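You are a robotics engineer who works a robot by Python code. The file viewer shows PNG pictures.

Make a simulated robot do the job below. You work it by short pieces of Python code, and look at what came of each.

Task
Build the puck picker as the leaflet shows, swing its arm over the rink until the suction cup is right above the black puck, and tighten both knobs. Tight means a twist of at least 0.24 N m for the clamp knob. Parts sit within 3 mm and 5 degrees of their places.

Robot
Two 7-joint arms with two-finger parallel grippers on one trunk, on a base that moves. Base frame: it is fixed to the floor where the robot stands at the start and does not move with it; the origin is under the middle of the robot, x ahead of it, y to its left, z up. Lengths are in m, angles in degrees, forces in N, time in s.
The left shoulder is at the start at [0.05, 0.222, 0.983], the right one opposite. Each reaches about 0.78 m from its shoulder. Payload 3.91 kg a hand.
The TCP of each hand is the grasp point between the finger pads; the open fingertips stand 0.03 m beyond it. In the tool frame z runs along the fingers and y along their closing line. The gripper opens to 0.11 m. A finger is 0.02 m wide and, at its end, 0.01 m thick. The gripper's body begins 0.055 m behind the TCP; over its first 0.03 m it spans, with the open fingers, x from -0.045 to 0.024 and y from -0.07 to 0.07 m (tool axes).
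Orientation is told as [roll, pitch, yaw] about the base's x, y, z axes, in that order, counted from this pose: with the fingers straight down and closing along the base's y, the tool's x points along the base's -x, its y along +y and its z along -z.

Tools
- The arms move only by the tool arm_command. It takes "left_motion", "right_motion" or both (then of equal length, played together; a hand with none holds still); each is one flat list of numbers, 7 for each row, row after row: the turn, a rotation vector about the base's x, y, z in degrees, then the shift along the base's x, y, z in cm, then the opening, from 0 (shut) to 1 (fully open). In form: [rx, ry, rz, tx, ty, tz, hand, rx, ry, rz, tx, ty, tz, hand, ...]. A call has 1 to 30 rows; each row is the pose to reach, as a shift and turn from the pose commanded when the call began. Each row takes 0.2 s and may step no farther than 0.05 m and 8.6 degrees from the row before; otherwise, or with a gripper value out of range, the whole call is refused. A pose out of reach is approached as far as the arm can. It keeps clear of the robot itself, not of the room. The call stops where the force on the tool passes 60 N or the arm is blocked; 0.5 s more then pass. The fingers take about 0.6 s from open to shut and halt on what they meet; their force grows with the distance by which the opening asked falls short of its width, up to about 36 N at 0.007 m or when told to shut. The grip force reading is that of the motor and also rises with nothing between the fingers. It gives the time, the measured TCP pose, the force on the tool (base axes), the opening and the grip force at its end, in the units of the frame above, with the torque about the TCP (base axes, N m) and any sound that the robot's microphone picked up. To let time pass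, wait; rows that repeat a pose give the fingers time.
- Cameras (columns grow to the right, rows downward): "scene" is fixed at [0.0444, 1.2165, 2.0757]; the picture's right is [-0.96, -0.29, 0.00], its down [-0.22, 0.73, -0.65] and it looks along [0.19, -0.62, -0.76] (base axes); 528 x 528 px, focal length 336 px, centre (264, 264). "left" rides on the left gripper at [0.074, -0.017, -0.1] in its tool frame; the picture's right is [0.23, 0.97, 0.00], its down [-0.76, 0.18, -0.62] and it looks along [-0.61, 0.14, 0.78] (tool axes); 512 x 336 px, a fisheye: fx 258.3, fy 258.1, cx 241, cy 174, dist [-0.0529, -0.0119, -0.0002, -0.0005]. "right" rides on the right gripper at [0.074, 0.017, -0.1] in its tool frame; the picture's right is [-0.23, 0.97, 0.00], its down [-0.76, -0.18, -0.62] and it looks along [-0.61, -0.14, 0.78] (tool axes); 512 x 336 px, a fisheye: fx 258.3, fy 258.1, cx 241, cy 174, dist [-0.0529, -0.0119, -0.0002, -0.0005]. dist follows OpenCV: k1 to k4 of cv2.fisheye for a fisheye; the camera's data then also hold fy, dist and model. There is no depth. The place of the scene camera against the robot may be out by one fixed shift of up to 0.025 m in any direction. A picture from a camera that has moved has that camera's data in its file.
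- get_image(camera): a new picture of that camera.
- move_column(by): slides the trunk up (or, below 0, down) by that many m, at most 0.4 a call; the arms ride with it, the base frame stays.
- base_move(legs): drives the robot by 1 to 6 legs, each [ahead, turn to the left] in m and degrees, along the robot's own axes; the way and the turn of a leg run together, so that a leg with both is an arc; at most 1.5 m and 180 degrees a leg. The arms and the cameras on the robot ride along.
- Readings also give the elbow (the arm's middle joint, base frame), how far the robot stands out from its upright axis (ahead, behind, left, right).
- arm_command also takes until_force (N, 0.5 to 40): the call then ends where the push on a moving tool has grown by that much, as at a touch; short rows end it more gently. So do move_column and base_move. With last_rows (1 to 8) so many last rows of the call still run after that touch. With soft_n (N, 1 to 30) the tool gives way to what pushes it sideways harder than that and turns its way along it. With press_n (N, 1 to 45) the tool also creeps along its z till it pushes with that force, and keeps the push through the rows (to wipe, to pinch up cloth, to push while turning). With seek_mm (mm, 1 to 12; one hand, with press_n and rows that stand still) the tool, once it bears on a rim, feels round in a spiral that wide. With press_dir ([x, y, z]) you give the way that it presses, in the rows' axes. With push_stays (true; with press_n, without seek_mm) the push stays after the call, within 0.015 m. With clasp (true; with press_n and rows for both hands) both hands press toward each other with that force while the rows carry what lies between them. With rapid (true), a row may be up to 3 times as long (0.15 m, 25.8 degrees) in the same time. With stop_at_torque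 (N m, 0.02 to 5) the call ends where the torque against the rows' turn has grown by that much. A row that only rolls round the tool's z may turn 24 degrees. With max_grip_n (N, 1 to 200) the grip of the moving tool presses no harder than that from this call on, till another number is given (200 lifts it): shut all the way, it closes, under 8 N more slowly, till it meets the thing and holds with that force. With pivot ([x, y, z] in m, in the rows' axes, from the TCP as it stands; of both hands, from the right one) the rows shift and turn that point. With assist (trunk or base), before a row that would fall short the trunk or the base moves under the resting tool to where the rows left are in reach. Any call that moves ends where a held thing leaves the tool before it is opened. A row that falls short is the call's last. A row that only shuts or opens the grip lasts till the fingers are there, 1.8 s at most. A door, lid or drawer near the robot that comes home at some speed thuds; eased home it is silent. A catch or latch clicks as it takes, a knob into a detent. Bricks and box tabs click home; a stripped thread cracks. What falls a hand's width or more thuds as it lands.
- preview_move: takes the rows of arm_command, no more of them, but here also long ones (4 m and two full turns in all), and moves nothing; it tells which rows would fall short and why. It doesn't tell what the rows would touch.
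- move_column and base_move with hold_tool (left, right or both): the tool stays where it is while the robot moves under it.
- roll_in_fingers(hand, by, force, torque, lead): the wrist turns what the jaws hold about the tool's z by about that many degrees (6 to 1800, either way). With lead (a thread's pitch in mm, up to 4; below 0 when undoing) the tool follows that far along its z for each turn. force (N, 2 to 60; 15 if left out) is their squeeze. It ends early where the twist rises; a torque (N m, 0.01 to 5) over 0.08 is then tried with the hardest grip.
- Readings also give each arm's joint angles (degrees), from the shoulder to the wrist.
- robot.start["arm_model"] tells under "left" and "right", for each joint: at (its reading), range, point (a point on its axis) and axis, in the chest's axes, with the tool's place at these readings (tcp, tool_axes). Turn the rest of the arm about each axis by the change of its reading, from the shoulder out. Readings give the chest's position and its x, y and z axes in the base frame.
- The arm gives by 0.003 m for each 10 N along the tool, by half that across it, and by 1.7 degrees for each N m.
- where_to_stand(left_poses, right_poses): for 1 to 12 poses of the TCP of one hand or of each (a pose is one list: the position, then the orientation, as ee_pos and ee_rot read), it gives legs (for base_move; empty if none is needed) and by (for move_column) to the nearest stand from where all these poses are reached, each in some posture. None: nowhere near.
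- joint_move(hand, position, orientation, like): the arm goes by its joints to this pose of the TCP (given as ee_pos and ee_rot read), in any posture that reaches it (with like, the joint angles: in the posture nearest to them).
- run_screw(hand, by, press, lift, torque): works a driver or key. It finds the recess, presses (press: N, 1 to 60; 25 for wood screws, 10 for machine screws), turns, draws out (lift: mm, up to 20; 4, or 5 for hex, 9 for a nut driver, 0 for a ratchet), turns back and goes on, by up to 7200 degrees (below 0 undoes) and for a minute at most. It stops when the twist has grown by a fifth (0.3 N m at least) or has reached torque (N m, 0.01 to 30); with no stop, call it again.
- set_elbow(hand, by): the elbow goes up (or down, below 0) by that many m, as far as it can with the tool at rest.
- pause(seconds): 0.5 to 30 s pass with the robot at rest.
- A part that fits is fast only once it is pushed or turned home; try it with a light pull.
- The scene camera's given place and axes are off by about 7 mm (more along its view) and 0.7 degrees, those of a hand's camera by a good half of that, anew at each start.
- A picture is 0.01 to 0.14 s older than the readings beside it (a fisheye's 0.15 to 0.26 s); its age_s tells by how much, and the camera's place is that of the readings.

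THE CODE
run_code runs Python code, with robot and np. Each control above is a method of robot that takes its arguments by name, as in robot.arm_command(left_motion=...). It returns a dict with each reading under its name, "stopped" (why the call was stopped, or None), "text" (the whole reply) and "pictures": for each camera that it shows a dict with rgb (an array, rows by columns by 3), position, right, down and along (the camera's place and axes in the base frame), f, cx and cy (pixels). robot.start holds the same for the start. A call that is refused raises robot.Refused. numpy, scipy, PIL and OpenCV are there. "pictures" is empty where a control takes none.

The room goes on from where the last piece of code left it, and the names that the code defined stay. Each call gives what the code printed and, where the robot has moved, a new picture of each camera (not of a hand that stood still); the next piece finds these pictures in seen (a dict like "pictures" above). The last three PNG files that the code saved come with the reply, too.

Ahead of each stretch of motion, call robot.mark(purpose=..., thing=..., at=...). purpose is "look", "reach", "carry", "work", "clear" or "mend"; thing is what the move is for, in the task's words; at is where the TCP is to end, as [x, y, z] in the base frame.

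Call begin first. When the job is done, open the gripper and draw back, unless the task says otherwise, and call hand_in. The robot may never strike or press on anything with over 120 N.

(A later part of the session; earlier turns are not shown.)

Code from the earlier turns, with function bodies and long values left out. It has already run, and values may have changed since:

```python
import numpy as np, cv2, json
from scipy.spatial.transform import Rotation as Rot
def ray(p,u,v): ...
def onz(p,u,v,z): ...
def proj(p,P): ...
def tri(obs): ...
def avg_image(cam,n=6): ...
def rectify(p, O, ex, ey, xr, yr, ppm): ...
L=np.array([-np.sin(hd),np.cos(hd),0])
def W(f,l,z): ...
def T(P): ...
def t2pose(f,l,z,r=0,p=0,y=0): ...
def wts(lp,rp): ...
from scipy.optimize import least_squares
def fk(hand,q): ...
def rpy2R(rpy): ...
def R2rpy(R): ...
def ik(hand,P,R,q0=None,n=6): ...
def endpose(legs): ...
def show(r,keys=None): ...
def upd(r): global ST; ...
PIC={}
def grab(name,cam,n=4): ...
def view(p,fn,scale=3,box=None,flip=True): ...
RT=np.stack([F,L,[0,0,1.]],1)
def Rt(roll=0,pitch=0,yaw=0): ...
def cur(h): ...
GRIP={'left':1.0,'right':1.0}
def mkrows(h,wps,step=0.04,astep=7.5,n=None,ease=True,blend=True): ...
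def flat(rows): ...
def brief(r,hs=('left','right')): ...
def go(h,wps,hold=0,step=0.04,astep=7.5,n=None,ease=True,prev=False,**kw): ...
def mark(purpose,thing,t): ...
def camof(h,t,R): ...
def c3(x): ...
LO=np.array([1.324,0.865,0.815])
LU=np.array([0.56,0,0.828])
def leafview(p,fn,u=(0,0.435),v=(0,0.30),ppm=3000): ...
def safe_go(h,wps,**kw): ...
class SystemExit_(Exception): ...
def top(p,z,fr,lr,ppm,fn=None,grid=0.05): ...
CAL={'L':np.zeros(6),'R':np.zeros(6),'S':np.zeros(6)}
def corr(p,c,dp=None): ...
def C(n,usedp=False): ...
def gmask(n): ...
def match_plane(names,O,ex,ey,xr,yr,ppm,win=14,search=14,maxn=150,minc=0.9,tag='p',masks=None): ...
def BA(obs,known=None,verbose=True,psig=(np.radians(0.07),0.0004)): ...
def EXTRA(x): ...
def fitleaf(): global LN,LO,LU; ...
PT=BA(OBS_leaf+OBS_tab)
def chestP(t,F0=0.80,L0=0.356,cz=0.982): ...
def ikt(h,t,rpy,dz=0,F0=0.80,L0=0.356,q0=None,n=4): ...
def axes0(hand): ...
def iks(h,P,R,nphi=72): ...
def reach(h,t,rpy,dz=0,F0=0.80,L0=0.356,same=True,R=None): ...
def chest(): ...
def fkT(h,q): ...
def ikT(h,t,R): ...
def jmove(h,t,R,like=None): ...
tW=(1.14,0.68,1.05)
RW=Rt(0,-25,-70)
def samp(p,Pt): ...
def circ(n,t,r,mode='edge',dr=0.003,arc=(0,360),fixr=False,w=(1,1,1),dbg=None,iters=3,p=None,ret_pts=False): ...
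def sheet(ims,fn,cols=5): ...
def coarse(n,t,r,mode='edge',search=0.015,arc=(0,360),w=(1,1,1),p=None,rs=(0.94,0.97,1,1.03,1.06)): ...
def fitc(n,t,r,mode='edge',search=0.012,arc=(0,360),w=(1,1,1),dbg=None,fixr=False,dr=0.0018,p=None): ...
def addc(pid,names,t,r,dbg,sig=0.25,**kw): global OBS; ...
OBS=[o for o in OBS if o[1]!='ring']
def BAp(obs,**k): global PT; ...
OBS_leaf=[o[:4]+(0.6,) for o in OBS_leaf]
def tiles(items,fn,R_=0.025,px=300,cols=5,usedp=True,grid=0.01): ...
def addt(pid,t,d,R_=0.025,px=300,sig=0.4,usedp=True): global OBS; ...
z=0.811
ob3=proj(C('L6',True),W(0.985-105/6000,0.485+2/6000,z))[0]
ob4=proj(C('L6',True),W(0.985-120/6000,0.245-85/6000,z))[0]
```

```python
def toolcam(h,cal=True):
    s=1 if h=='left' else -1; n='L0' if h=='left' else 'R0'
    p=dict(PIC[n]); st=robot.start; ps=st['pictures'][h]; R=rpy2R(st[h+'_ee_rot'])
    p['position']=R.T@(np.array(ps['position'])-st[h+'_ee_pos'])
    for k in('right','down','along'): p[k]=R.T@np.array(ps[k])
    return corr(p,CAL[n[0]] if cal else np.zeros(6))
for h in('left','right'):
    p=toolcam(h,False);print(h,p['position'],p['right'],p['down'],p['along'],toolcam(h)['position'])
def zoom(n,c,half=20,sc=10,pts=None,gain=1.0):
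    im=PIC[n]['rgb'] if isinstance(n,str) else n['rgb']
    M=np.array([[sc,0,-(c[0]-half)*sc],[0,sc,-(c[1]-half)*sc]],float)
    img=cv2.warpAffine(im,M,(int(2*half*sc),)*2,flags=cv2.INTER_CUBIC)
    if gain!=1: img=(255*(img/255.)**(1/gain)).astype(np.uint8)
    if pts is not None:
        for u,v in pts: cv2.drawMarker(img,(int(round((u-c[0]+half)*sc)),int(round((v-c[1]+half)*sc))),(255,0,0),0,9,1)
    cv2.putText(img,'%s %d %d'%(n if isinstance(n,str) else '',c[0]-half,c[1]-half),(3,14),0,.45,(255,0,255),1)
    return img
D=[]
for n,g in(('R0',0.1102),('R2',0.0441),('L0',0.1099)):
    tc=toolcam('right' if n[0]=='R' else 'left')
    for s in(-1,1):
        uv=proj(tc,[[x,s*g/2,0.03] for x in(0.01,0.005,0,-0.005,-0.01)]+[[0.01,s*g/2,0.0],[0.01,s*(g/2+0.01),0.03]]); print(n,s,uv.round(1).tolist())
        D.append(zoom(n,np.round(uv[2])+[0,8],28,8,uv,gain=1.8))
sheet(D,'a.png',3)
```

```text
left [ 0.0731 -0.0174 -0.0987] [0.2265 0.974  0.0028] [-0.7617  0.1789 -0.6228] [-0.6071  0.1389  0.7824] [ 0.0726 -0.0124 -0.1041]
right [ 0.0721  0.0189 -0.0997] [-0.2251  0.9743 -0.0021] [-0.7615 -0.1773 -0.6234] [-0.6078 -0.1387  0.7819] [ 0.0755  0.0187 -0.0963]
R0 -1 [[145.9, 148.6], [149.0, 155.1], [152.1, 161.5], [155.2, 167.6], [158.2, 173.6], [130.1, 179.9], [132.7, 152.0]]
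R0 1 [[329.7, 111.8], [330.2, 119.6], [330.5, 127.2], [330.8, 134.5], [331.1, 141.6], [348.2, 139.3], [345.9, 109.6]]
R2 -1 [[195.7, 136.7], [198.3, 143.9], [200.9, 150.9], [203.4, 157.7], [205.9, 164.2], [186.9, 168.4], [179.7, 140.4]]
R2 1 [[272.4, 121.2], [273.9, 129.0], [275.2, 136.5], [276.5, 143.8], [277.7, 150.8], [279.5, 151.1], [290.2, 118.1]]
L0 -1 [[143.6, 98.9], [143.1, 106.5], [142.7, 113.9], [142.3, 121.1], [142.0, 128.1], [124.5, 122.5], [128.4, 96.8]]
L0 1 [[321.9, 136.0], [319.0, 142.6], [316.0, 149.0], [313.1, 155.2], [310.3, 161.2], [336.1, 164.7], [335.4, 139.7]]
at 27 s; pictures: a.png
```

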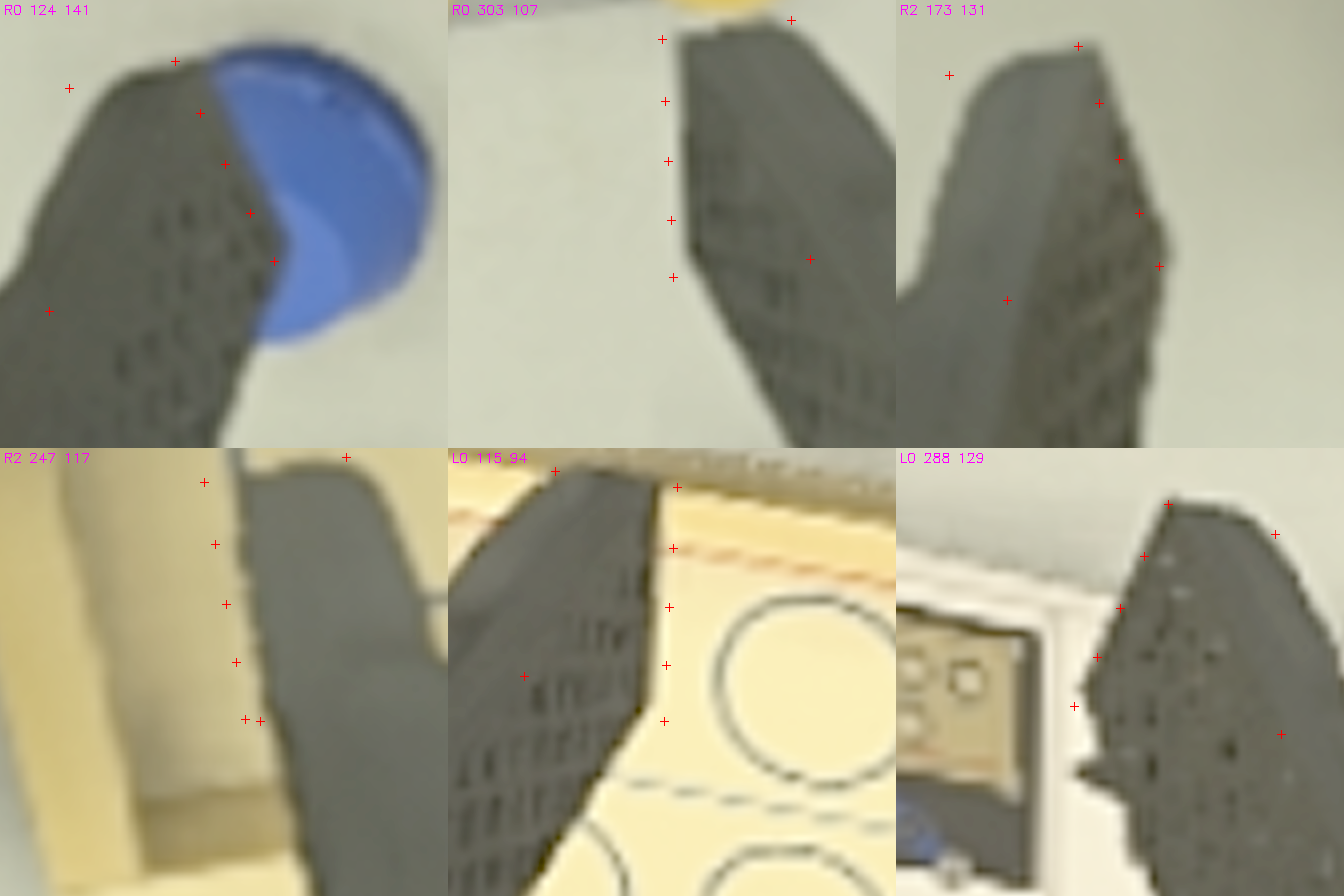

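```python
def mount(h):
    s=1 if h=='left' else -1; a=np.radians(13.1); b=np.radians(38.57)
    rt=np.array([np.sin(a)*s,np.cos(a),0]); hz=np.array([-np.cos(a),np.sin(a)*s,0])
    al=hz*np.sin(b)+np.array([0,0,np.cos(b)]); dn=np.cross(al,rt)
    return np.array([0.074,-0.0172*s,-0.1]),np.stack([rt,dn,al],1)
def toolcam(h,c=None):
    n='L0' if h=='left' else 'R0'; p=dict(PIC[n]); t,M=mount(h); p['position']=t;p['right'],p['down'],p['along']=M.T
    return corr(p,CAL[n[0]] if c is None else c)
def tcp_of(n):
    p=PIC[n] if isinstance(n,str) else n; h='left' if (n[0] if isinstance(n,str) else p['hand'])=='L' else 'right'; t,M=mount(h)
    Rc=np.stack([p['right'],p['down'],p['along']],1);U,_,Vt=np.linalg.svd(Rc);R=U@Vt@M.T
    return T(np.array(p['position'])-R@t),R
for n in PIC:
    if n!='S': t,R=tcp_of(n); print(n,t,R2rpy(RT.T@R).round(2))
FING={'right':[(0.1102,-1,1,150.5,148.7),(0.1102,-1,-1,160,171.4),(0.1102,1,1,331.9,111.4),(0.1102,1,-1,333,138.3),(0.0441,-1,1,198.3,136.3),(0.0441,-1,-1,207.5,162.9),(0.0441,1,1,277.4,121)],
'left':[(0.1099,-1,1,141.4,98.4),(0.1099,-1,-1,140,126.5),(0.1099,1,1,322.2,135.1),(0.1099,1,-1,311.3,159.3)]}
for h in FING:
    A=np.array(FING[h])
    f=lambda x:np.r_[((proj(toolcam(h,x[:6]),np.c_[A[:,2]*x[6]/2,A[:,1]*(A[:,0]+x[7])/2,np.full(len(A),0.03)])-A[:,3:])/0.4).ravel(),x[:3]/np.radians(.35),x[3:6]/0.004,x[7]/0.001]
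    o=least_squares(f,np.r_[np.zeros(6),0.018,0]);print(h,np.degrees(o.x[:3]).round(2),(o.x[3:]*1e3).round(1),(o.fun[:-7]*.4).round(1))
```

```text
L0 [1.2031 0.3642 1.0723] [-0.09  0.02 -0.32]
R0 [1.1132 0.0453 1.0039] [ 0.05  0.02 -0.47]
L1 [1.3699 0.6612 0.9893] [  9.23 -35.88 -15.19]
L2 [1.4084 0.7296 1.0574] [  6.5  -36.5  -10.99]
L3 [1.3309 0.7553 0.9449] [  5.75 -36.89  -9.87]
L4 [1.3299 0.5354 0.9406] [  5.82 -36.26  -9.29]
L5 [1.3286 0.5356 1.0603] [  5.77 -36.18  -9.22]
R1 [1.115  0.044  1.1215] [ 0.02  0.05 -0.52]
L6 [1.14   0.6805 1.0483] [  0.03 -25.06 -69.75]
R2 [1.3731 0.1527 0.9256] [-0.39 -0.09 -1.12]
right [0.28 0.31 0.05] [-0.5 -2.1 -2.1 18.7  2.3] [-0.8 -0.1  0.9  0.2  0.1  0.1  0.3  0.3  0.1  0.6  0.1 -0.9 -0.6 -0.2]
left [-0.07  0.17 -0.06] [ 5.5  4.6  0.8 18.9 -0. ] [-0.1  0.1  0.1 -0.1  0.1 -0.1 -0.1  0. ]
at 27 s; pictures: none, as the robot has not moved
```

```python
def EXTRA(x):
    r=[]
    for h,c in(('left',x[:6]),('right',x[6:12])):
        A=np.array(FING[h]); r.append(((proj(toolcam(h,c),np.c_[A[:,2]*0.0094,A[:,1]*(A[:,0]+0.001)/2,np.full(len(A),0.03)])-A[:,3:])/1.2).ravel())
    return np.concatenate(r)
BAp(OBS+OBS_leaf,psig=(np.radians(0.15),0.0009))
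CMD={}
def rmean(Rs,w): return Rot.from_matrix(np.array(Rs)).mean(w).as_matrix()
def meas(h,r=None):
    r=r or ST; Ps=[np.array(r[h+'_ee_pos'],float)];Rs=[rpy2R(r[h+'_ee_rot'])]
    p=r.get('pictures',{}).get(h)
    if p is None: p=robot.get_image(camera=h)['pictures'][h]
    p=dict(p);p['hand']=h[0].upper(); t,R=tcp_of(p); Ps.append(RT@t);Rs.append(R)
    return np.mean(Ps,0),rmean(Rs,[1,1])
def resetcmd(h): p,R=meas(h); CMD[h]=[p,R,1.0]
def cur(h): return CMD[h][0],CMD[h][1]
def curT(h): return T(CMD[h][0])
def aftermove(h,row,r,free=True):
    p,R=meas(h,r); pp=CMD[h][0]+np.array(row[3:6])/100; RR=Rot.from_rotvec(row[:3],degrees=True).as_matrix()@CMD[h][1]
    if free and not r.get('stopped') and np.linalg.norm(p-pp)<0.004:
        v=CMD[h][2]+0.03;k=v/(v+1.3); CMD[h]=[pp+k*(p-pp),rmean([RR,R],[1-k,k]),(1-k)*v]
    else: CMD[h]=[p,R,1.0]
def go(h,wps,hold=0,step=0.04,astep=7.5,n=None,ease=True,prev=False,**kw):
    rows=mkrows(h,wps,step,astep,n,ease); rows+= [rows[-1]]*hold
    if prev:
        r=robot.preview_move(**{h+'_motion':flat(rows)}); print(len(rows),r['text']); return r
    return run(h,rows,**kw)
def run(h,rows,**kw):
    r=upd(robot.arm_command(**{h+'_motion':flat(rows)},**kw)); GRIP[h]=rows[-1][6]; brief(r,(h,))
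    aftermove(h,rows[-1],r,free=not any(k in kw for k in('press_n','soft_n','seek_mm'))); print('   cmd',curT(h),R2rpy(RT.T@CMD[h][1]).round(2)); return r
def jmove(h,t,R,like=None):
    kw=dict(hand=h,position=[float(x) for x in RT@np.array(t)],orientation=[float(x) for x in R2rpy(R)])
    if like is not None: kw['like']=[float(x) for x in like]
    r=upd(robot.joint_move(**kw)); brief(r,(h,)); CMD[h]=[RT@np.array(t,float),R,0.1]; return r
def grab(name,cam,n=4,useCmd=True):
    p=avg_image(cam,n)
    if cam!='scene':
        P,R=meas(cam,dict(ST,pictures={cam:p}))
        if useCmd and np.linalg.norm(P-CMD[cam][0])<0.003: P=0.65*P+0.35*CMD[cam][0]; R=rmean([R,CMD[cam][1]],[0.8,0.2])
        t,M=mount(cam); p['position']=P+R@t; p['right'],p['down'],p['along']=(R@M).T; p['tcp']=T(P);p['R']=R;p['gap']=ST[cam+'_finger_gap']
    PIC[name]=p; return p
for h in('left','right'): resetcmd(h)
CMD['left']=[RT@np.array(tW),RW,0.1]
print(curT('right'))
```

```text
L rot [-0.04  0.62 -0.21] +- [0.13 0.11 0.1 ] pos mm [ 4.5  5.2 -2.1] +- [0.5 0.5 0.7]
R rot [ 0.19  0.23 -0.25] +- [0.18 0.15 0.12] pos mm [-0.1 -2.8  0.6] +- [0.5 0.5 0.8]
S rot [0. 0. 0.] +- [0.6 0.6 0.6] pos mm [0. 0. 0.] +- [15. 15. 15.]
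L0 47 med err 0.08 [-0.02 -0.02 -0.03] [-0.1 -0.4  0.3]
L1 58 med err 0.05 [-0.04  0.16  0.07] [-0.5  0.3 -1.5]
L2 58 med err 0.06 [-0.08  0.24  0.01] [-0.9  1.4 -0.9]
L3 58 med err 0.07 [-0.13 -0.26  0.03] [ 1.6 -1.5  3.1]
L4 78 med err 0.05 [0.01 0.14 0.09] [-0.9  0.7 -0.7]
L5 102 med err 0.06 [-0.05  0.04 -0.03] [-0.1 -0.5 -0.3]
L6 86 med err 0.09 [-0.12 -0.39 -0.01] [ 1.3 -0.2  1. ]
R0 11 med err 0.06 [-0.07  0.05  0.03] [ 0.3 -0.6 -0.6]
R1 15 med err 0.13 [ 0.09 -0.05  0.1 ] [-0.2  0.8  0.9]
R2 9 med err 0.06 [ 0.01  0.09 -0.01] [-0.5  0.  -1.4]
b1 [1.1483 0.2406 0.817 ]
b2 [1.152  0.4901 0.8177]
bush [1.3147 0.057  0.8369]
c1 [1.2978 0.1473 0.8177]
c2 [1.3014 0.387  0.8188]
c3 [1.4666 0.1446 0.8198]
c4 [1.4721 0.3844 0.8182]
col [1.0911 0.1597 0.8476]
cw [ 1.0719 -0.1081  0.8309]
ringK [1.414  0.3304 0.8006]
ringM [1.4129 0.2654 0.8006]
ringR [1.4115 0.2003 0.8009]
ringS [1.3496 0.2666 0.8009]
s1 [1.2326 0.2336 0.8105]
s2 [1.2371 0.4936 0.8112]
w0 [1.1684 0.1555 0.8142]
w1 [1.1656 0.095  0.8143]
w2 [1.164  0.0351 0.8156]
w3 [ 1.1628 -0.0246  0.8157]
[1.3727 0.1524 0.9256]
at 27 s; pictures: none, as the robot has not moved
```

```python
mark('reach','rink',(1.383,0.152,0.832))
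go('right',[((1.383,0.152,0.88),Rt(0,0,-1),0.28),((1.383,0.152,0.839),None,0.28)],step=0.025)
go('right',[((1.383,0.152,0.825),None,None)],n=7,ease=False,until_force=2.5)
grab('R3','right',3); view(PIC['R3'],'a.png',3,(0,0,512,260),False);
```

```text
right T [1.3838 0.1514 0.8376] rpy [ 0.   0.3 -1.1] F [0.3 0.7 0.6] M [0.05 0.01 0.01] gap 0.031 gf 0.0 q [91.8, 22.4, -111.4, 53.5, 104.2, -74.8, 29.4]
  > right joints allow a turn about the tool's z of: [150.0, -200.0]
   cmd [1.3834 0.1521 0.8383] [-0.01  0.13 -1.04]
STOPPED: stopped in row 5 (right hand): the force on the tool changed by as much as was asked; the commanded pose now lies on the row's line, as far along as the tool got
right T [1.3823 0.1511 0.8335] rpy [ 0.   0.3 -1.1] F [0.5 0.1 0.8] M [-0.   -0.01  0.  ] gap 0.031 gf 0.0 q [91.3, 22.4, -111.3, 53.3, 103.9, -74.4, 29.4]
  > right joints allow a turn about the tool's z of: [140.0, -200.0]
  > stopped in row 5 (right hand): the force on the tool changed by as much as was asked; the commanded pose now lies on the row's line, as far along as the tool got
   cmd [1.3825 0.1519 0.8338] [ 0.    0.31 -1.13]
at 30 s; pictures: scene, right, a.png
```

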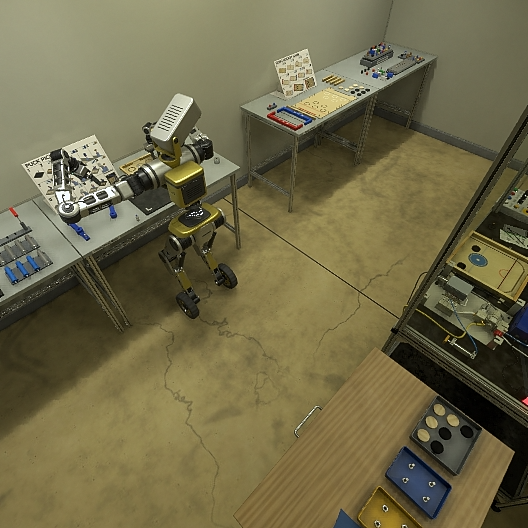

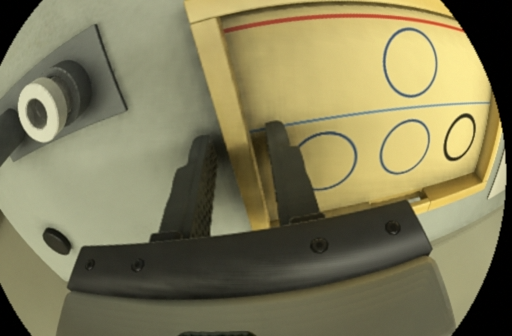

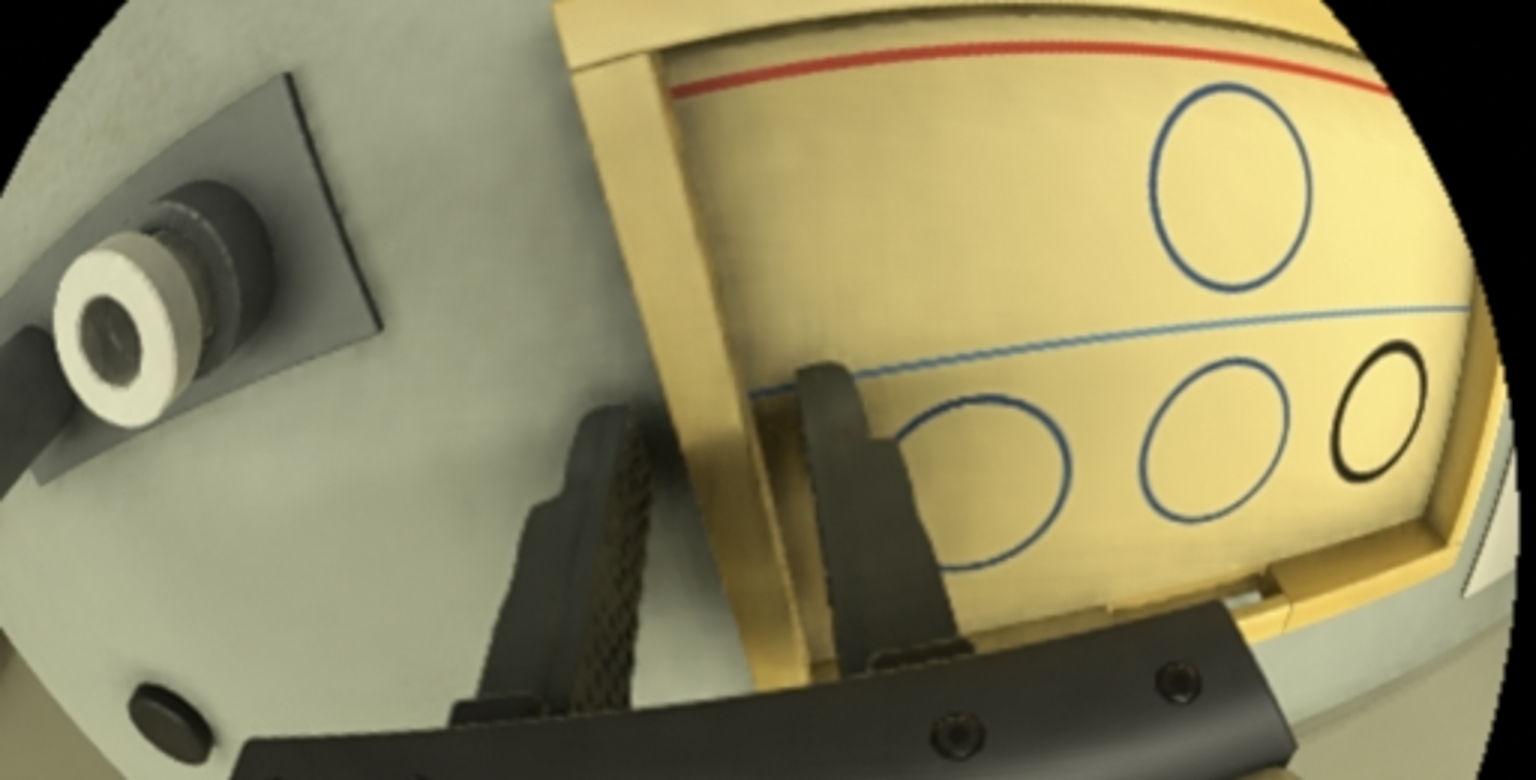

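```python
D=[]
addc('ringK',['R3'],PT['ringK'],0.0212,D,mode='dark');addc('ringM',['R3'],PT['ringM'],0.0228,D,mode='dark');addc('ringS',['R3'],PT['ringS'],0.0228,D,mode='dark');addc('ringR',[('R3',(-20,220))],PT['ringR'],0.0228,D,mode='dark')
addc('bush',['R3'],PT['bush'],0.018,D,mode='in')
KN={k:(0.8028,0.001) for k in('ringK','ringM','ringS','ringR')}
BAp(OBS+OBS_leaf,known=KN,psig=(np.radians(0.15),0.0009))
sheet(D,'a.png')
def grip(h,g=0.0,**kw):
    return run(h,[[0,0,0,0,0,0,g]],**kw)
grip('right',0.0,max_grip_n=200)
grab('R4','right',3);
```

```text
ringK R3 [1.414  0.3313 0.8006] r 0.0216 res 0.0000
ringM R3 [1.4127 0.266  0.8006] r 0.0227 res 0.0000
ringS R3 [1.3493 0.2671 0.8009] r 0.0226 res 0.0000
ringR R3 [1.4113 0.2006 0.8009] r 0.0226 res 0.0000
bush R3 [1.3144 0.057  0.8369] r 0.0181 res 0.0001
L rot [-0.07  0.57 -0.27] +- [0.12 0.1  0.09] pos mm [ 4.6  5.3 -2.6] +- [0.5 0.5 0.6]
R rot [ 0.18  0.27 -0.26] +- [0.16 0.14 0.11] pos mm [-0.2 -2.7  0. ] +- [0.5 0.5 0.7]
S rot [0. 0. 0.] +- [0.6 0.6 0.6] pos mm [0. 0. 0.] +- [15. 15. 15.]
L0 47 med err 0.08 [ 0.01 -0.01 -0.05] [-0.1 -0.2  0.3]
L1 58 med err 0.05 [-0.06  0.15  0.07] [-0.5  0.2 -1.4]
L2 58 med err 0.06 [-0.1   0.24  0.01] [-1.   1.4 -0.9]
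L3 58 med err 0.08 [-0.15 -0.25  0.03] [ 1.6 -1.7  3.2]
L4 78 med err 0.05 [-0.03  0.12  0.08] [-0.9  0.7 -0.4]
L5 102 med err 0.06 [-0.06  0.05 -0.02] [-0.1 -0.4  0. ]
L6 86 med err 0.09 [-0.16 -0.41 -0.02] [ 1.2 -0.3  1.1]
R0 11 med err 0.06 [-0.07  0.02  0.04] [ 0.5 -0.6 -0.5]
R1 15 med err 0.15 [ 0.08 -0.06  0.1 ] [-0.1  0.8  0.9]
R2 9 med err 0.07 [0.04 0.08 0.01] [-0.6  0.1 -1. ]
R3 5 med err 0.02 [-0.03 -0.01 -0.  ] [ 0.2 -0.   0.3]
b1 [1.148  0.2407 0.8182]
b2 [1.1518 0.4898 0.8187]
bush [1.3143 0.0575 0.8379]
c1 [1.2974 0.1476 0.8189]
c2 [1.3008 0.3869 0.8201]
c3 [1.466  0.1451 0.8209]
c4 [1.471  0.3843 0.8198]
col [1.091  0.1598 0.8485]
cw [ 1.072  -0.1076  0.8316]
ringK [1.4132 0.3305 0.8021]
ringM [1.412  0.2655 0.8022]
ringR [1.4106 0.2005 0.8026]
ringS [1.3489 0.2667 0.8024]
s1 [1.2323 0.2338 0.8117]
s2 [1.2368 0.4933 0.8122]
w0 [1.1682 0.1557 0.8153]
w1 [1.1654 0.0953 0.8154]
w2 [1.1639 0.0355 0.8165]
w3 [ 1.1628 -0.0242  0.8166]
right T [1.3822 0.1512 0.8336] rpy [ 0.   0.3 -1.1] F [1.1 0.1 0.2] M [-0.03  0.06  0.  ] gap 0.0113 gf 36.4 q [91.3, 22.4, -111.3, 53.4, 103.9, -74.4, 29.4]
  > right joints allow a turn about the tool's z of: [140.0, -200.0]
   cmd [1.3825 0.1519 0.8339] [-0.    0.31 -1.13]
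at 30 s; pictures: scene, right, a.png
```

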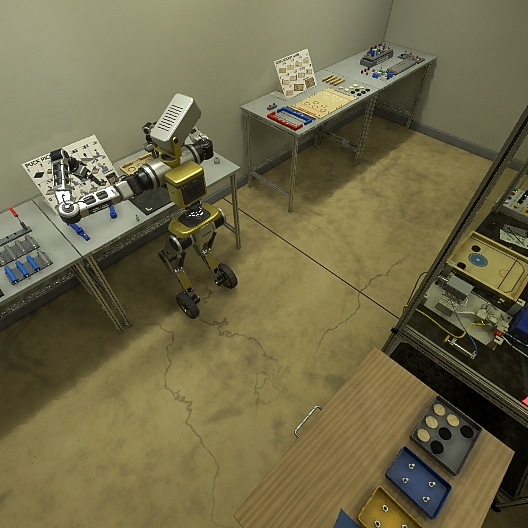

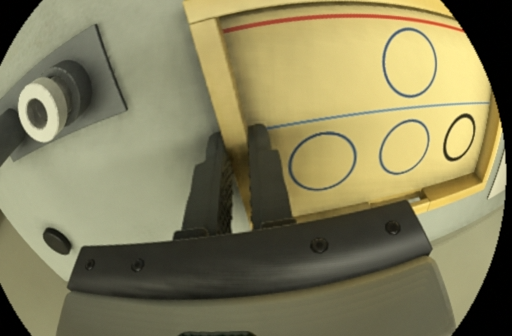

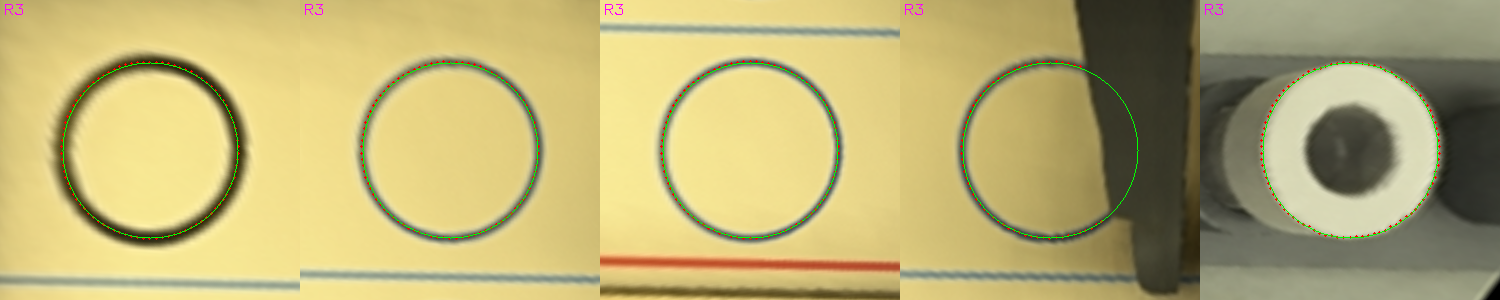

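```python
RINGS={'K':(0.028,0.065),'M':(0.028,0),'R':(0.028,-0.065),'S':(-0.035,0)}
def Rz(a): return Rot.from_euler('z',a,degrees=True).as_matrix()
def ringfit(n,c,Rk,keys='KMRS',search=0.01,dbg=None):
    """pose of the rink (centre of floor c, rotation Rk, table axes) from its rings"""
    p=C(n); uv=[];X=[]
    for it in range(2):
        # look at the rings in the rink's own plane
        q=dict(p); A=RT@Rk@RT.T
        q['position']=A.T@(p['position']-RT@c)
        for k in('right','down','along'): q[k]=A.T@p[k]
        uv=[];X=[]
        for k in keys:
            o=fitc(n,(*RINGS[k],0),0.0215 if k=='K' else 0.0226,'dark',search if it==0 else 0,dbg=dbg if it else None,p=q)
            uv.append(o['uv']);X.append((*RINGS[k],0))
        X=np.array(X);uv=np.array(uv)
        f=lambda x:(proj(p,(c+x[:3]+X@(Rot.from_rotvec(x[3:]).as_matrix()@Rk).T)@RT.T)-uv).ravel()
        o=least_squares(f,np.zeros(6),x_scale=[.001]*3+[.01]*3); c=c+o.x[:3];Rk=Rot.from_rotvec(o.x[3:]).as_matrix()@Rk
    print('rink',c,Rot.from_matrix(Rk).as_euler('xyz',degrees=True).round(2),'res',o.fun.round(2)); return c,Rk
c,Rk=ringfit('R4',np.array([1.3838,0.266,0.8023]),Rz(-1.1))
def inhand(n,c,Rk): R=RT.T@PIC[n]['R']; return R.T@(c-PIC[n]['tcp']),R.T@Rk
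def fromhand(n,hold): R=RT.T@PIC[n]['R']; return PIC[n]['tcp']+R@hold[0],R@hold[1]
HOLD=inhand('R4',c,Rk)
mark('carry','rink',(1.0607,0.48,0.846))
safe_go('right',[((1.38,0.152,0.87),None,0),((1.365,0.152,1.01),None,0)],step=0.03)
grab('R5','right',3)
c,Rk=ringfit('R5',*fromhand('R5',HOLD)); HOLD=inhand('R5',c,Rk)
```

```text
rink [1.3838 0.2657 0.802 ] [-0.1   0.01 -1.16] res [-0.01  0.    0.02 -0.01 -0.01 -0.   -0.    0.01]
right T [1.3651 0.1528 1.0098] rpy [-0.3  0.2 -1.2] F [ 0.3 -0.1 -1.8] M [-0.19 -0.01 -0.02] gap 0.0113 gf 36.1 q [108.7, 25.9, -106.1, 59.7, 108.1, -92.5, 32.4]
  > right joints allow a turn about the tool's z of: [140.0, -200.0]
   cmd [1.3652 0.1523 1.01  ] [-0.11  0.28 -1.15]
rink [1.3668 0.2661 0.9774] [-0.5  -0.04 -1.15] res [-0.01  0.    0.02 -0.01 -0.01  0.   -0.    0.01]
at 32 s; pictures: scene, right
```

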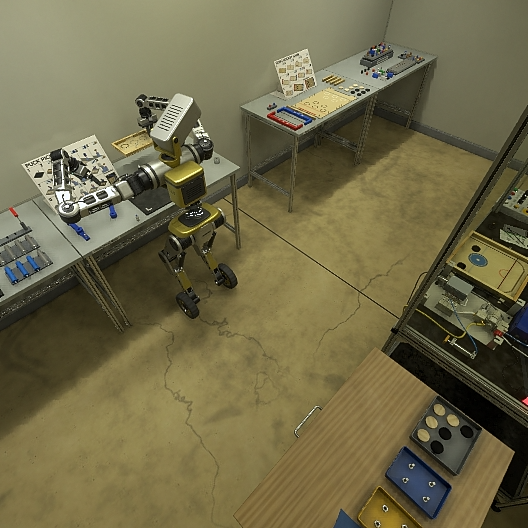

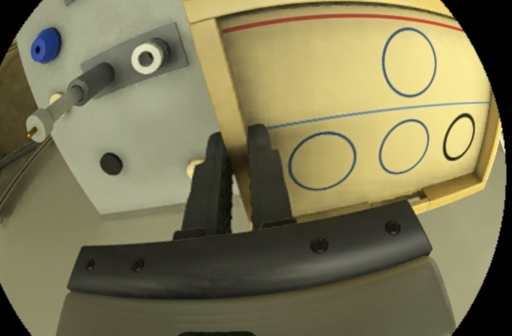

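```python
def hand_for(c,Rk,hold):
    R=Rk@hold[1].T; return c-R@hold[0],RT@R
cA=c.copy(); cB=np.array([1.09,0.366,0.975]); wps=[]
for s in np.linspace(0,1,13)[1:]:
    cc=cA+(cB-cA)*np.array([s,s**1.5,s]); t,R=hand_for(cc,Rz(-1.15+180.3*s),HOLD); wps.append((t,R,0))
safe_go('right',wps,astep=7.6)
t,R=hand_for(np.array([1.060,0.366,0.842]),Rz(179.15),HOLD)
safe_go('right',[(t+[0.004,0,0.08],R,0),(t,R,0)],step=0.03)
grab('R6','right',5); grab('L7','left',5)
c,Rk=ringfit('R6',*fromhand('R6',HOLD)); HOLD=inhand('R6',c,Rk)
view(PIC['R6'],'a.png',3,(0,0,512,260),False);view(PIC['L7'],'b.png',4,(30,0,330,220),True);
```

```text
NOT RUN: right hand would fall short: row 26 (row 26: the arm would meet the robot's body; short by 0.003 m and 84.0 degrees; another posture of the arm reaches the last pose; with assist the robot looks for a place from which the rows are in reach)
Traceback (most recent call last):
  File "code42", line 7, in <module>
    safe_go('right',wps,astep=7.6)
    ~~~~~~~^^^^^^^^^^^^^^^^^^^^^^^
  File "code13", line 6, in safe_go
    if 'every row is in reach' not in t: print('NOT RUN:',t); raise SystemExit_('reach')
                                                              ^^^^^^^^^^^^^^^^^^^^^^^^^^
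SystemExit_: reach
at 32 s; pictures: scene
```

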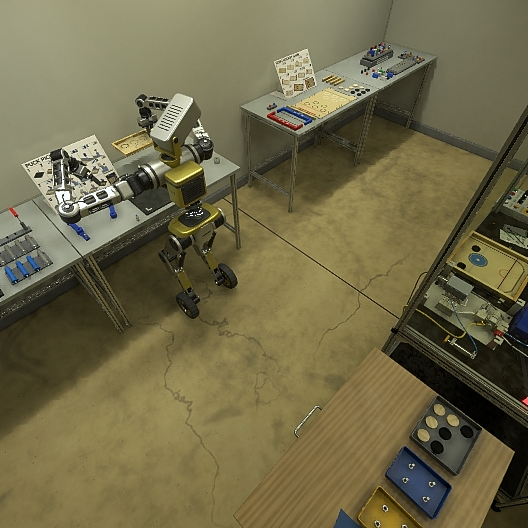

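```python
def unwrap(rows):
    rows=[list(r) for r in rows]; pv=np.zeros(3)
    for r in rows:
        v=np.array(r[:3]);a=np.linalg.norm(v)
        if a>90:
            w=v*(a-360)/a
            if np.linalg.norm(w-pv)<np.linalg.norm(v-pv): v=w
        r[:3]=list(v);pv=v
    return rows
def prevw(h,wps,**k):
    k.setdefault('step',0.08);k.setdefault('astep',16);k['ease']=False
    rows=unwrap(mkrows(h,wps,**k)); t=robot.preview_move(**{h+'_motion':flat(rows)})['text']; print(len(rows),t); return 'every row is in reach' in t
t,R=hand_for(np.array([1.060,0.366,0.842]),Rz(179.15),HOLD)
t2,_=hand_for(np.array([1.060,0.366,0.814]),Rz(179.15),HOLD)
prevw('right',wps+[(t+[0.004,0,0.08],R,0),(t2,R,0)])
```

```text
14 every row is in reach
at 32 s; pictures: scene
```

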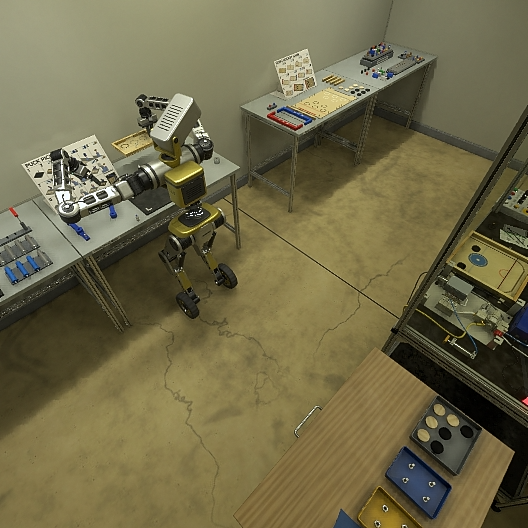

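```python
_mk=mkrows
def mkrows(*a,**k): return unwrap(_mk(*a,**k))
safe_go('right',wps[:-1],astep=7.8)
safe_go('right',[wps[-1],(t+[0.004,0,0.08],R,0),(t,R,0)],step=0.03)
grab('R6','right',5); grab('L7','left',5)
c,Rk=ringfit('R6',*fromhand('R6',HOLD)); HOLD=inhand('R6',c,Rk)
view(PIC['R6'],'a.png',3,(0,0,512,260),False);view(PIC['L7'],'b.png',4,(30,0,330,220),True);
```

```text
right T [1.1426 0.4621 1.0061] rpy [  0.2  -0.2 164.4] F [-0.8 -0.2 -1.5] M [ 0.21 -0.03 -0.01] gap 0.0114 gf 36.2 q [107.1, -4.3, -88.6, 86.9, 107.2, -91.0, -73.1]
  > right joints allow a turn about the tool's z of: [270.0, -100.0]
   cmd [1.1432 0.4632 1.0069] [  0.2    0.17 164.17]
right T [1.0598 0.4793 0.8736] rpy [  0.5   0.1 179.2] F [-0.1 -0.7 -1.7] M [ 0.2  -0.02 -0.01] gap 0.0114 gf 35.3 q [96.4, -11.0, -100.8, 100.1, 94.3, -77.6, -69.6]
  > right joints allow a turn about the tool's z of: [250.0, -100.0]
   cmd [1.0607 0.4796 0.8738] [  0.27   0.25 179.14]
rink [1.0596 0.3656 0.8424] [  0.08  -0.11 179.15] res [-0.    0.01  0.01 -0.01 -0.01  0.   -0.    0.  ]
at 39 s; pictures: scene, right, a.png, b.png
```

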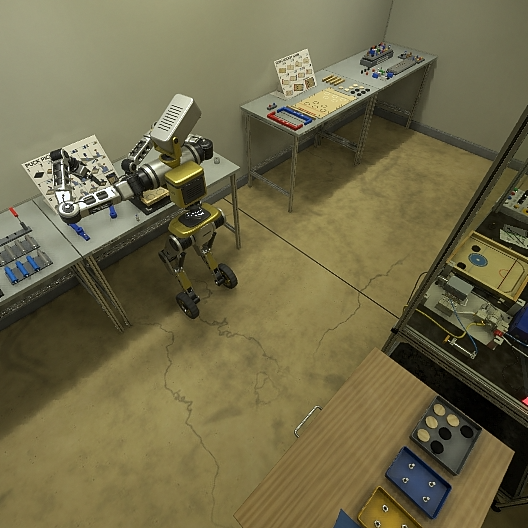

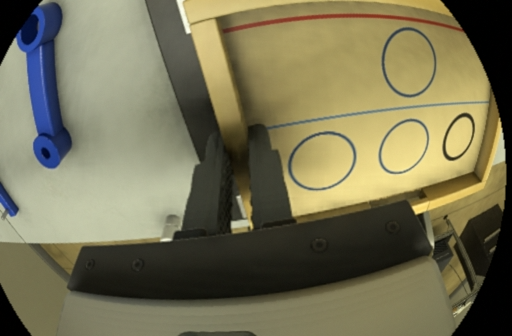

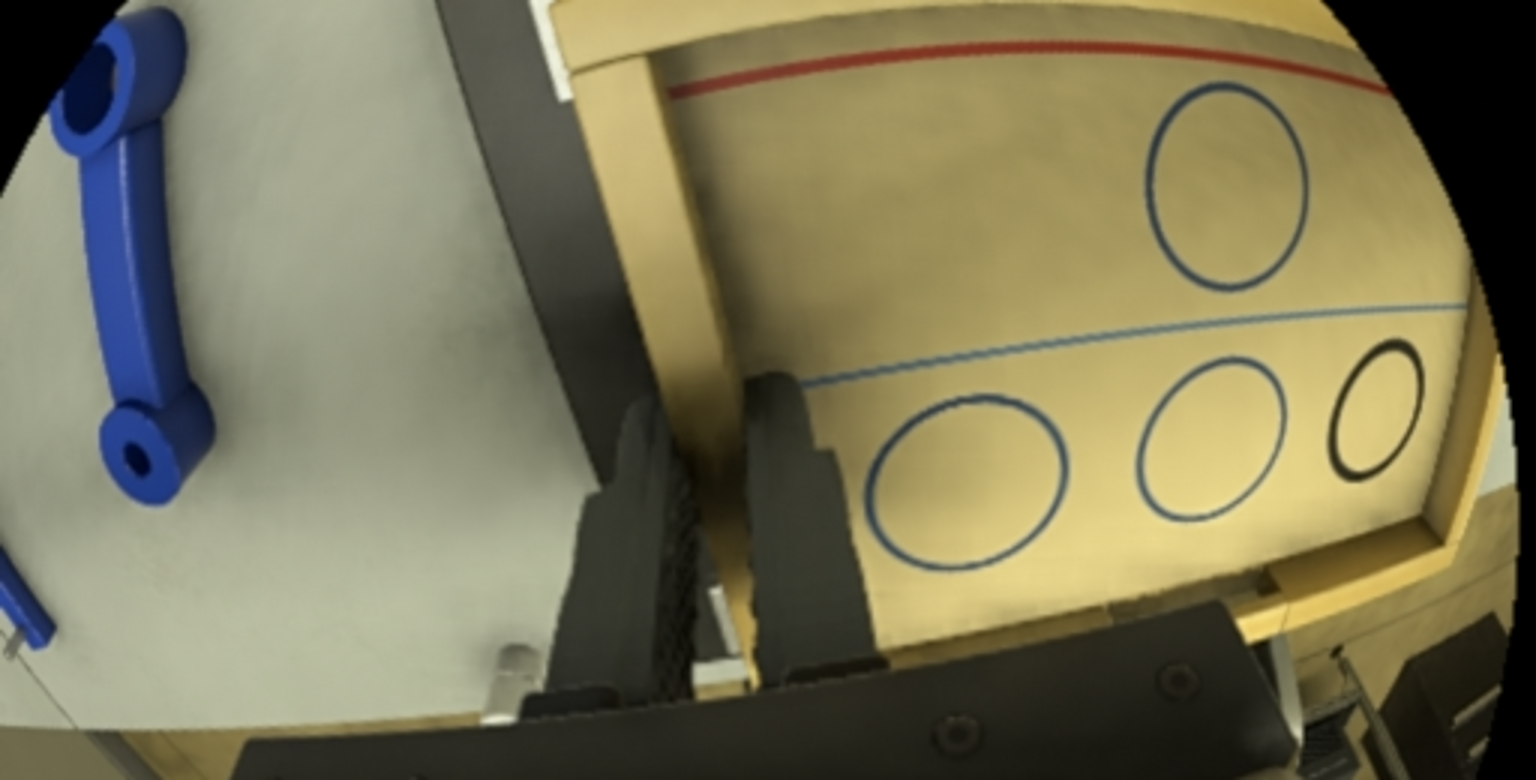

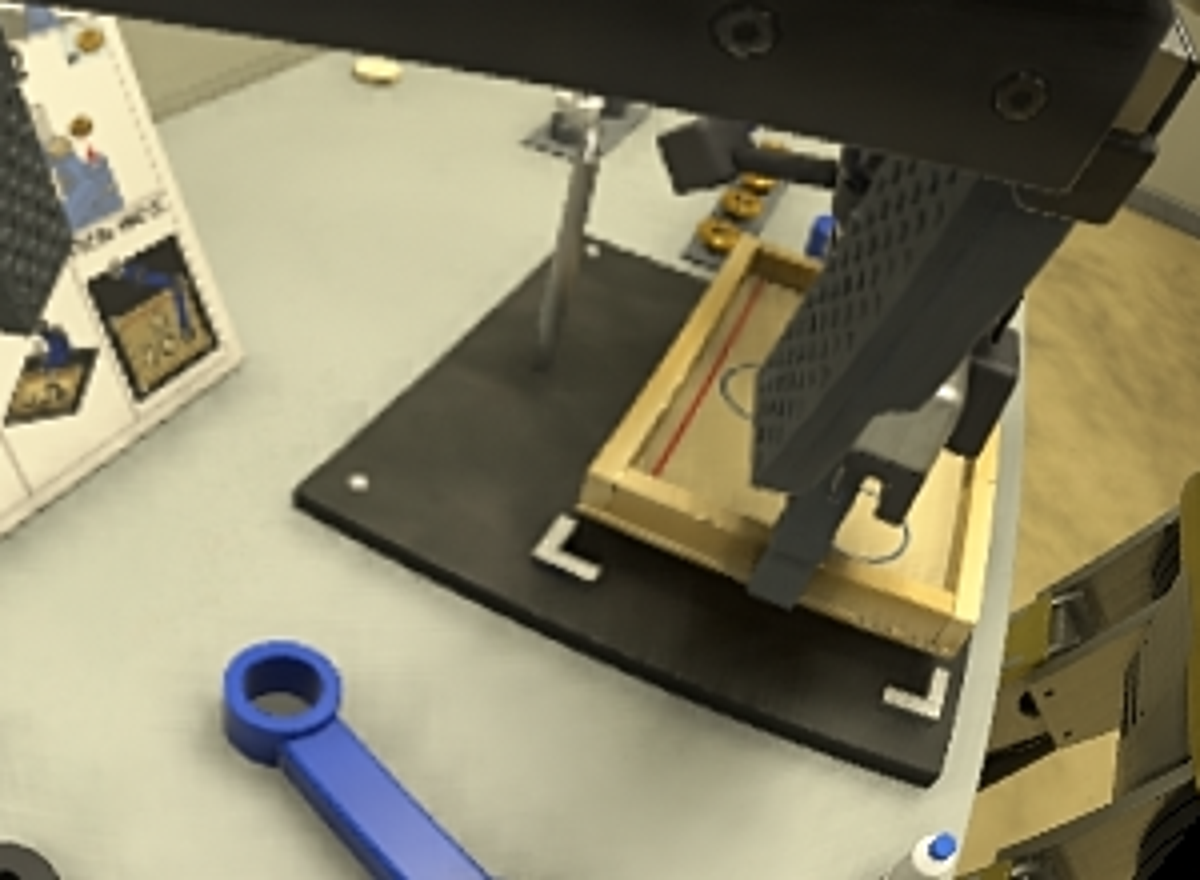

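```python
def outline(img,fr,lr,ppm,pts,col=(0,255,0),closed=True):
    a=np.array([[(lr[1]-p[1])*ppm,(fr[1]-p[0])*ppm] for p in pts]); cv2.polylines(img,[np.round(a*8).astype(np.int32)],closed,col,1,cv2.LINE_AA,3)
def rinkpts(c,Rk,dz): return [c+Rk@np.array([a*0.085,b*0.12,dz]) for a,b in((1,1),(1,-1),(-1,-1),(-1,1))]
ims=[]
for n,z,dz in(('R6',0.8187,0),('L7',0.8187,0),('L7',c[2]+0.0175,0.0175),('R6',c[2]+0.0175,0.0175)):
    fr,lr=(0.94,1.18),(0.44,0.53); img=top(C(n),z,fr,lr,4200,grid=0.02); outline(img,fr,lr,4200,rinkpts(c,Rk,dz)); ims.append(img)
sheet(ims,'a.png')
```

```text
at 39 s; pictures: a.png
```

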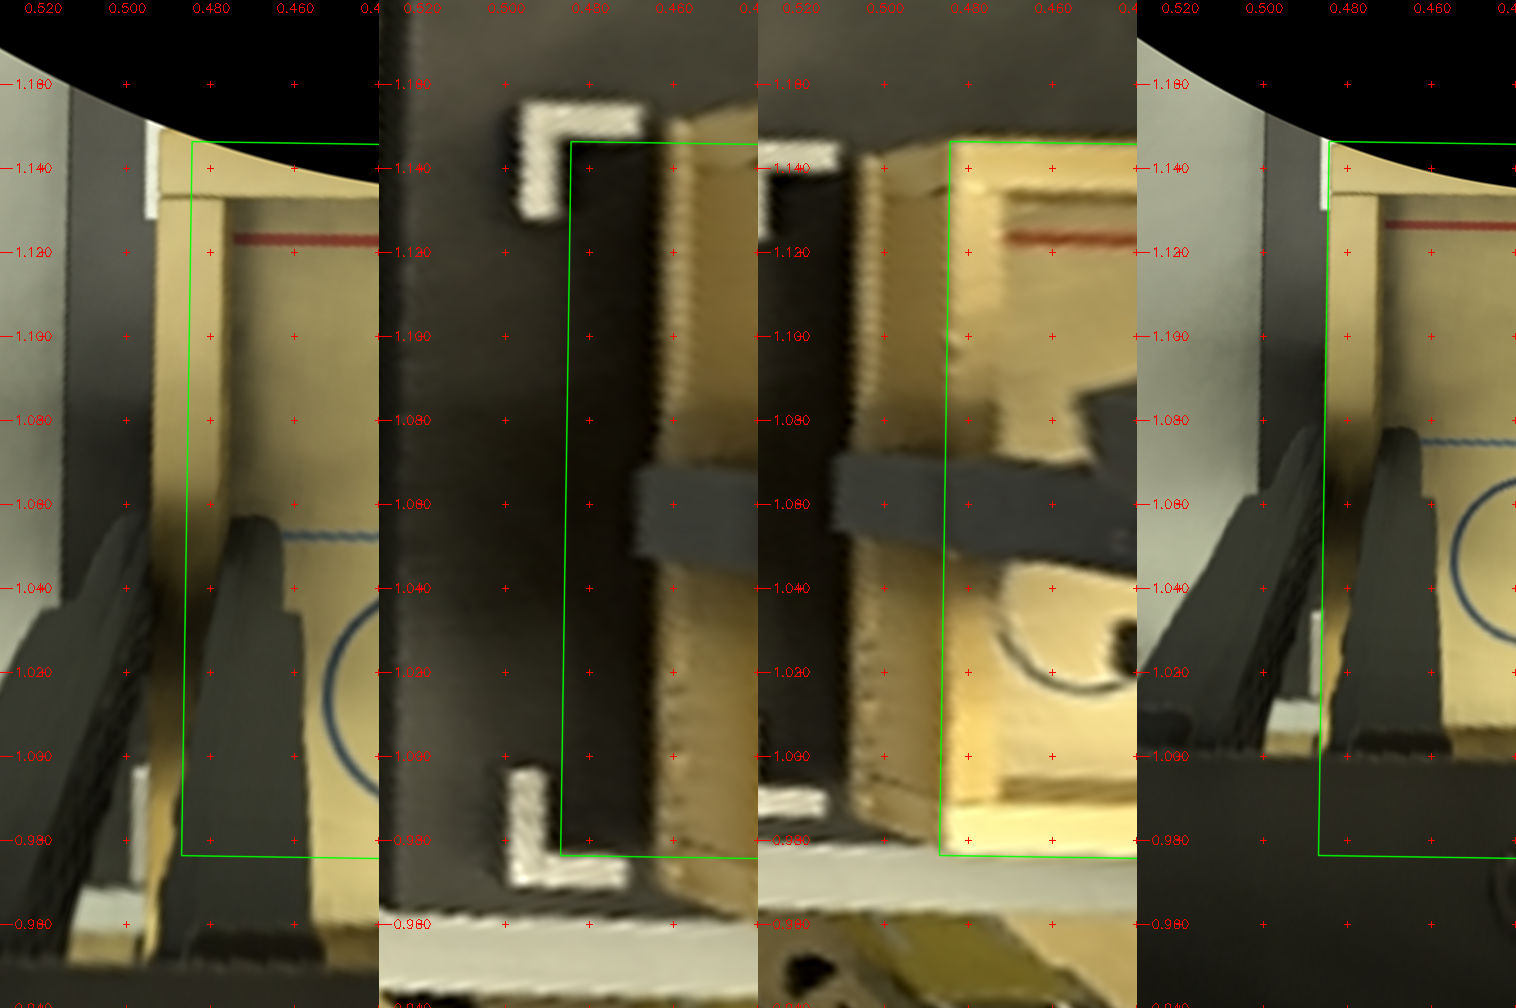

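```python
def rel(h,d,dyaw=0,g=None):
    return (curT(h)+np.array(d),Rz(dyaw)@CMD[h][1],g)
z0=curT('right')[2]; print('TCP z with rink on bracket tops',z0-0.0187,'seated',z0-0.028)
go('right',[rel('right',(0.0004,0.0023,-0.012),-0.15)],n=3)
go('right',[rel('right',(0,0,-0.021))],n=10,ease=False,until_force=4)
grab('R7','right',3); grab('L8','left',3)
c,Rk=ringfit('R7',*fromhand('R7',HOLD))
view(PIC['L8'],'b.png',4,(30,0,330,220),True);
```

```text
TCP z with rink on bracket tops 0.8550764162383492 seated 0.8457764162383492
right T [1.0611 0.4812 0.8622] rpy [  0.5   0.1 179.2] F [-1.  -0.4 -1. ] M [0.19 0.02 0.  ] gap 0.0114 gf 35.4 q [95.1, -11.7, -102.2, 99.1, 93.0, -76.7, -69.7]
  > right joints allow a turn about the tool's z of: [240.0, -100.0]
   cmd [1.0611 0.4818 0.8618] [  0.31   0.22 179.03]
STOPPED: stopped in row 9 (right hand): the force on the tool changed by as much as was asked; the commanded pose now lies on the row's line, as far along as the tool got
right T [1.0612 0.4811 0.8481] rpy [  1.2   0.2 179.1] F [0.  0.8 0.5] M [-0.2  -0.07  0.03] gap 0.0114 gf 36.1 q [94.8, -12.9, -104.8, 98.0, 92.7, -74.9, -69.7]
  > right joints allow a turn about the tool's z of: [240.0, -100.0]
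  > stopped in row 9 (right hand): the force on the tool changed by as much as was asked; the commanded pose now lies on the row's line, as far along as the tool got
   cmd [1.0611 0.4815 0.8484] [  1.15   0.26 179.12]
rink [1.0604 0.3672 0.8198] [  1.54   0.14 179.17] res [-0.01  0.01  0.02 -0.02 -0.01  0.   -0.    0.01]
at 43 s; pictures: scene, right, b.png
```

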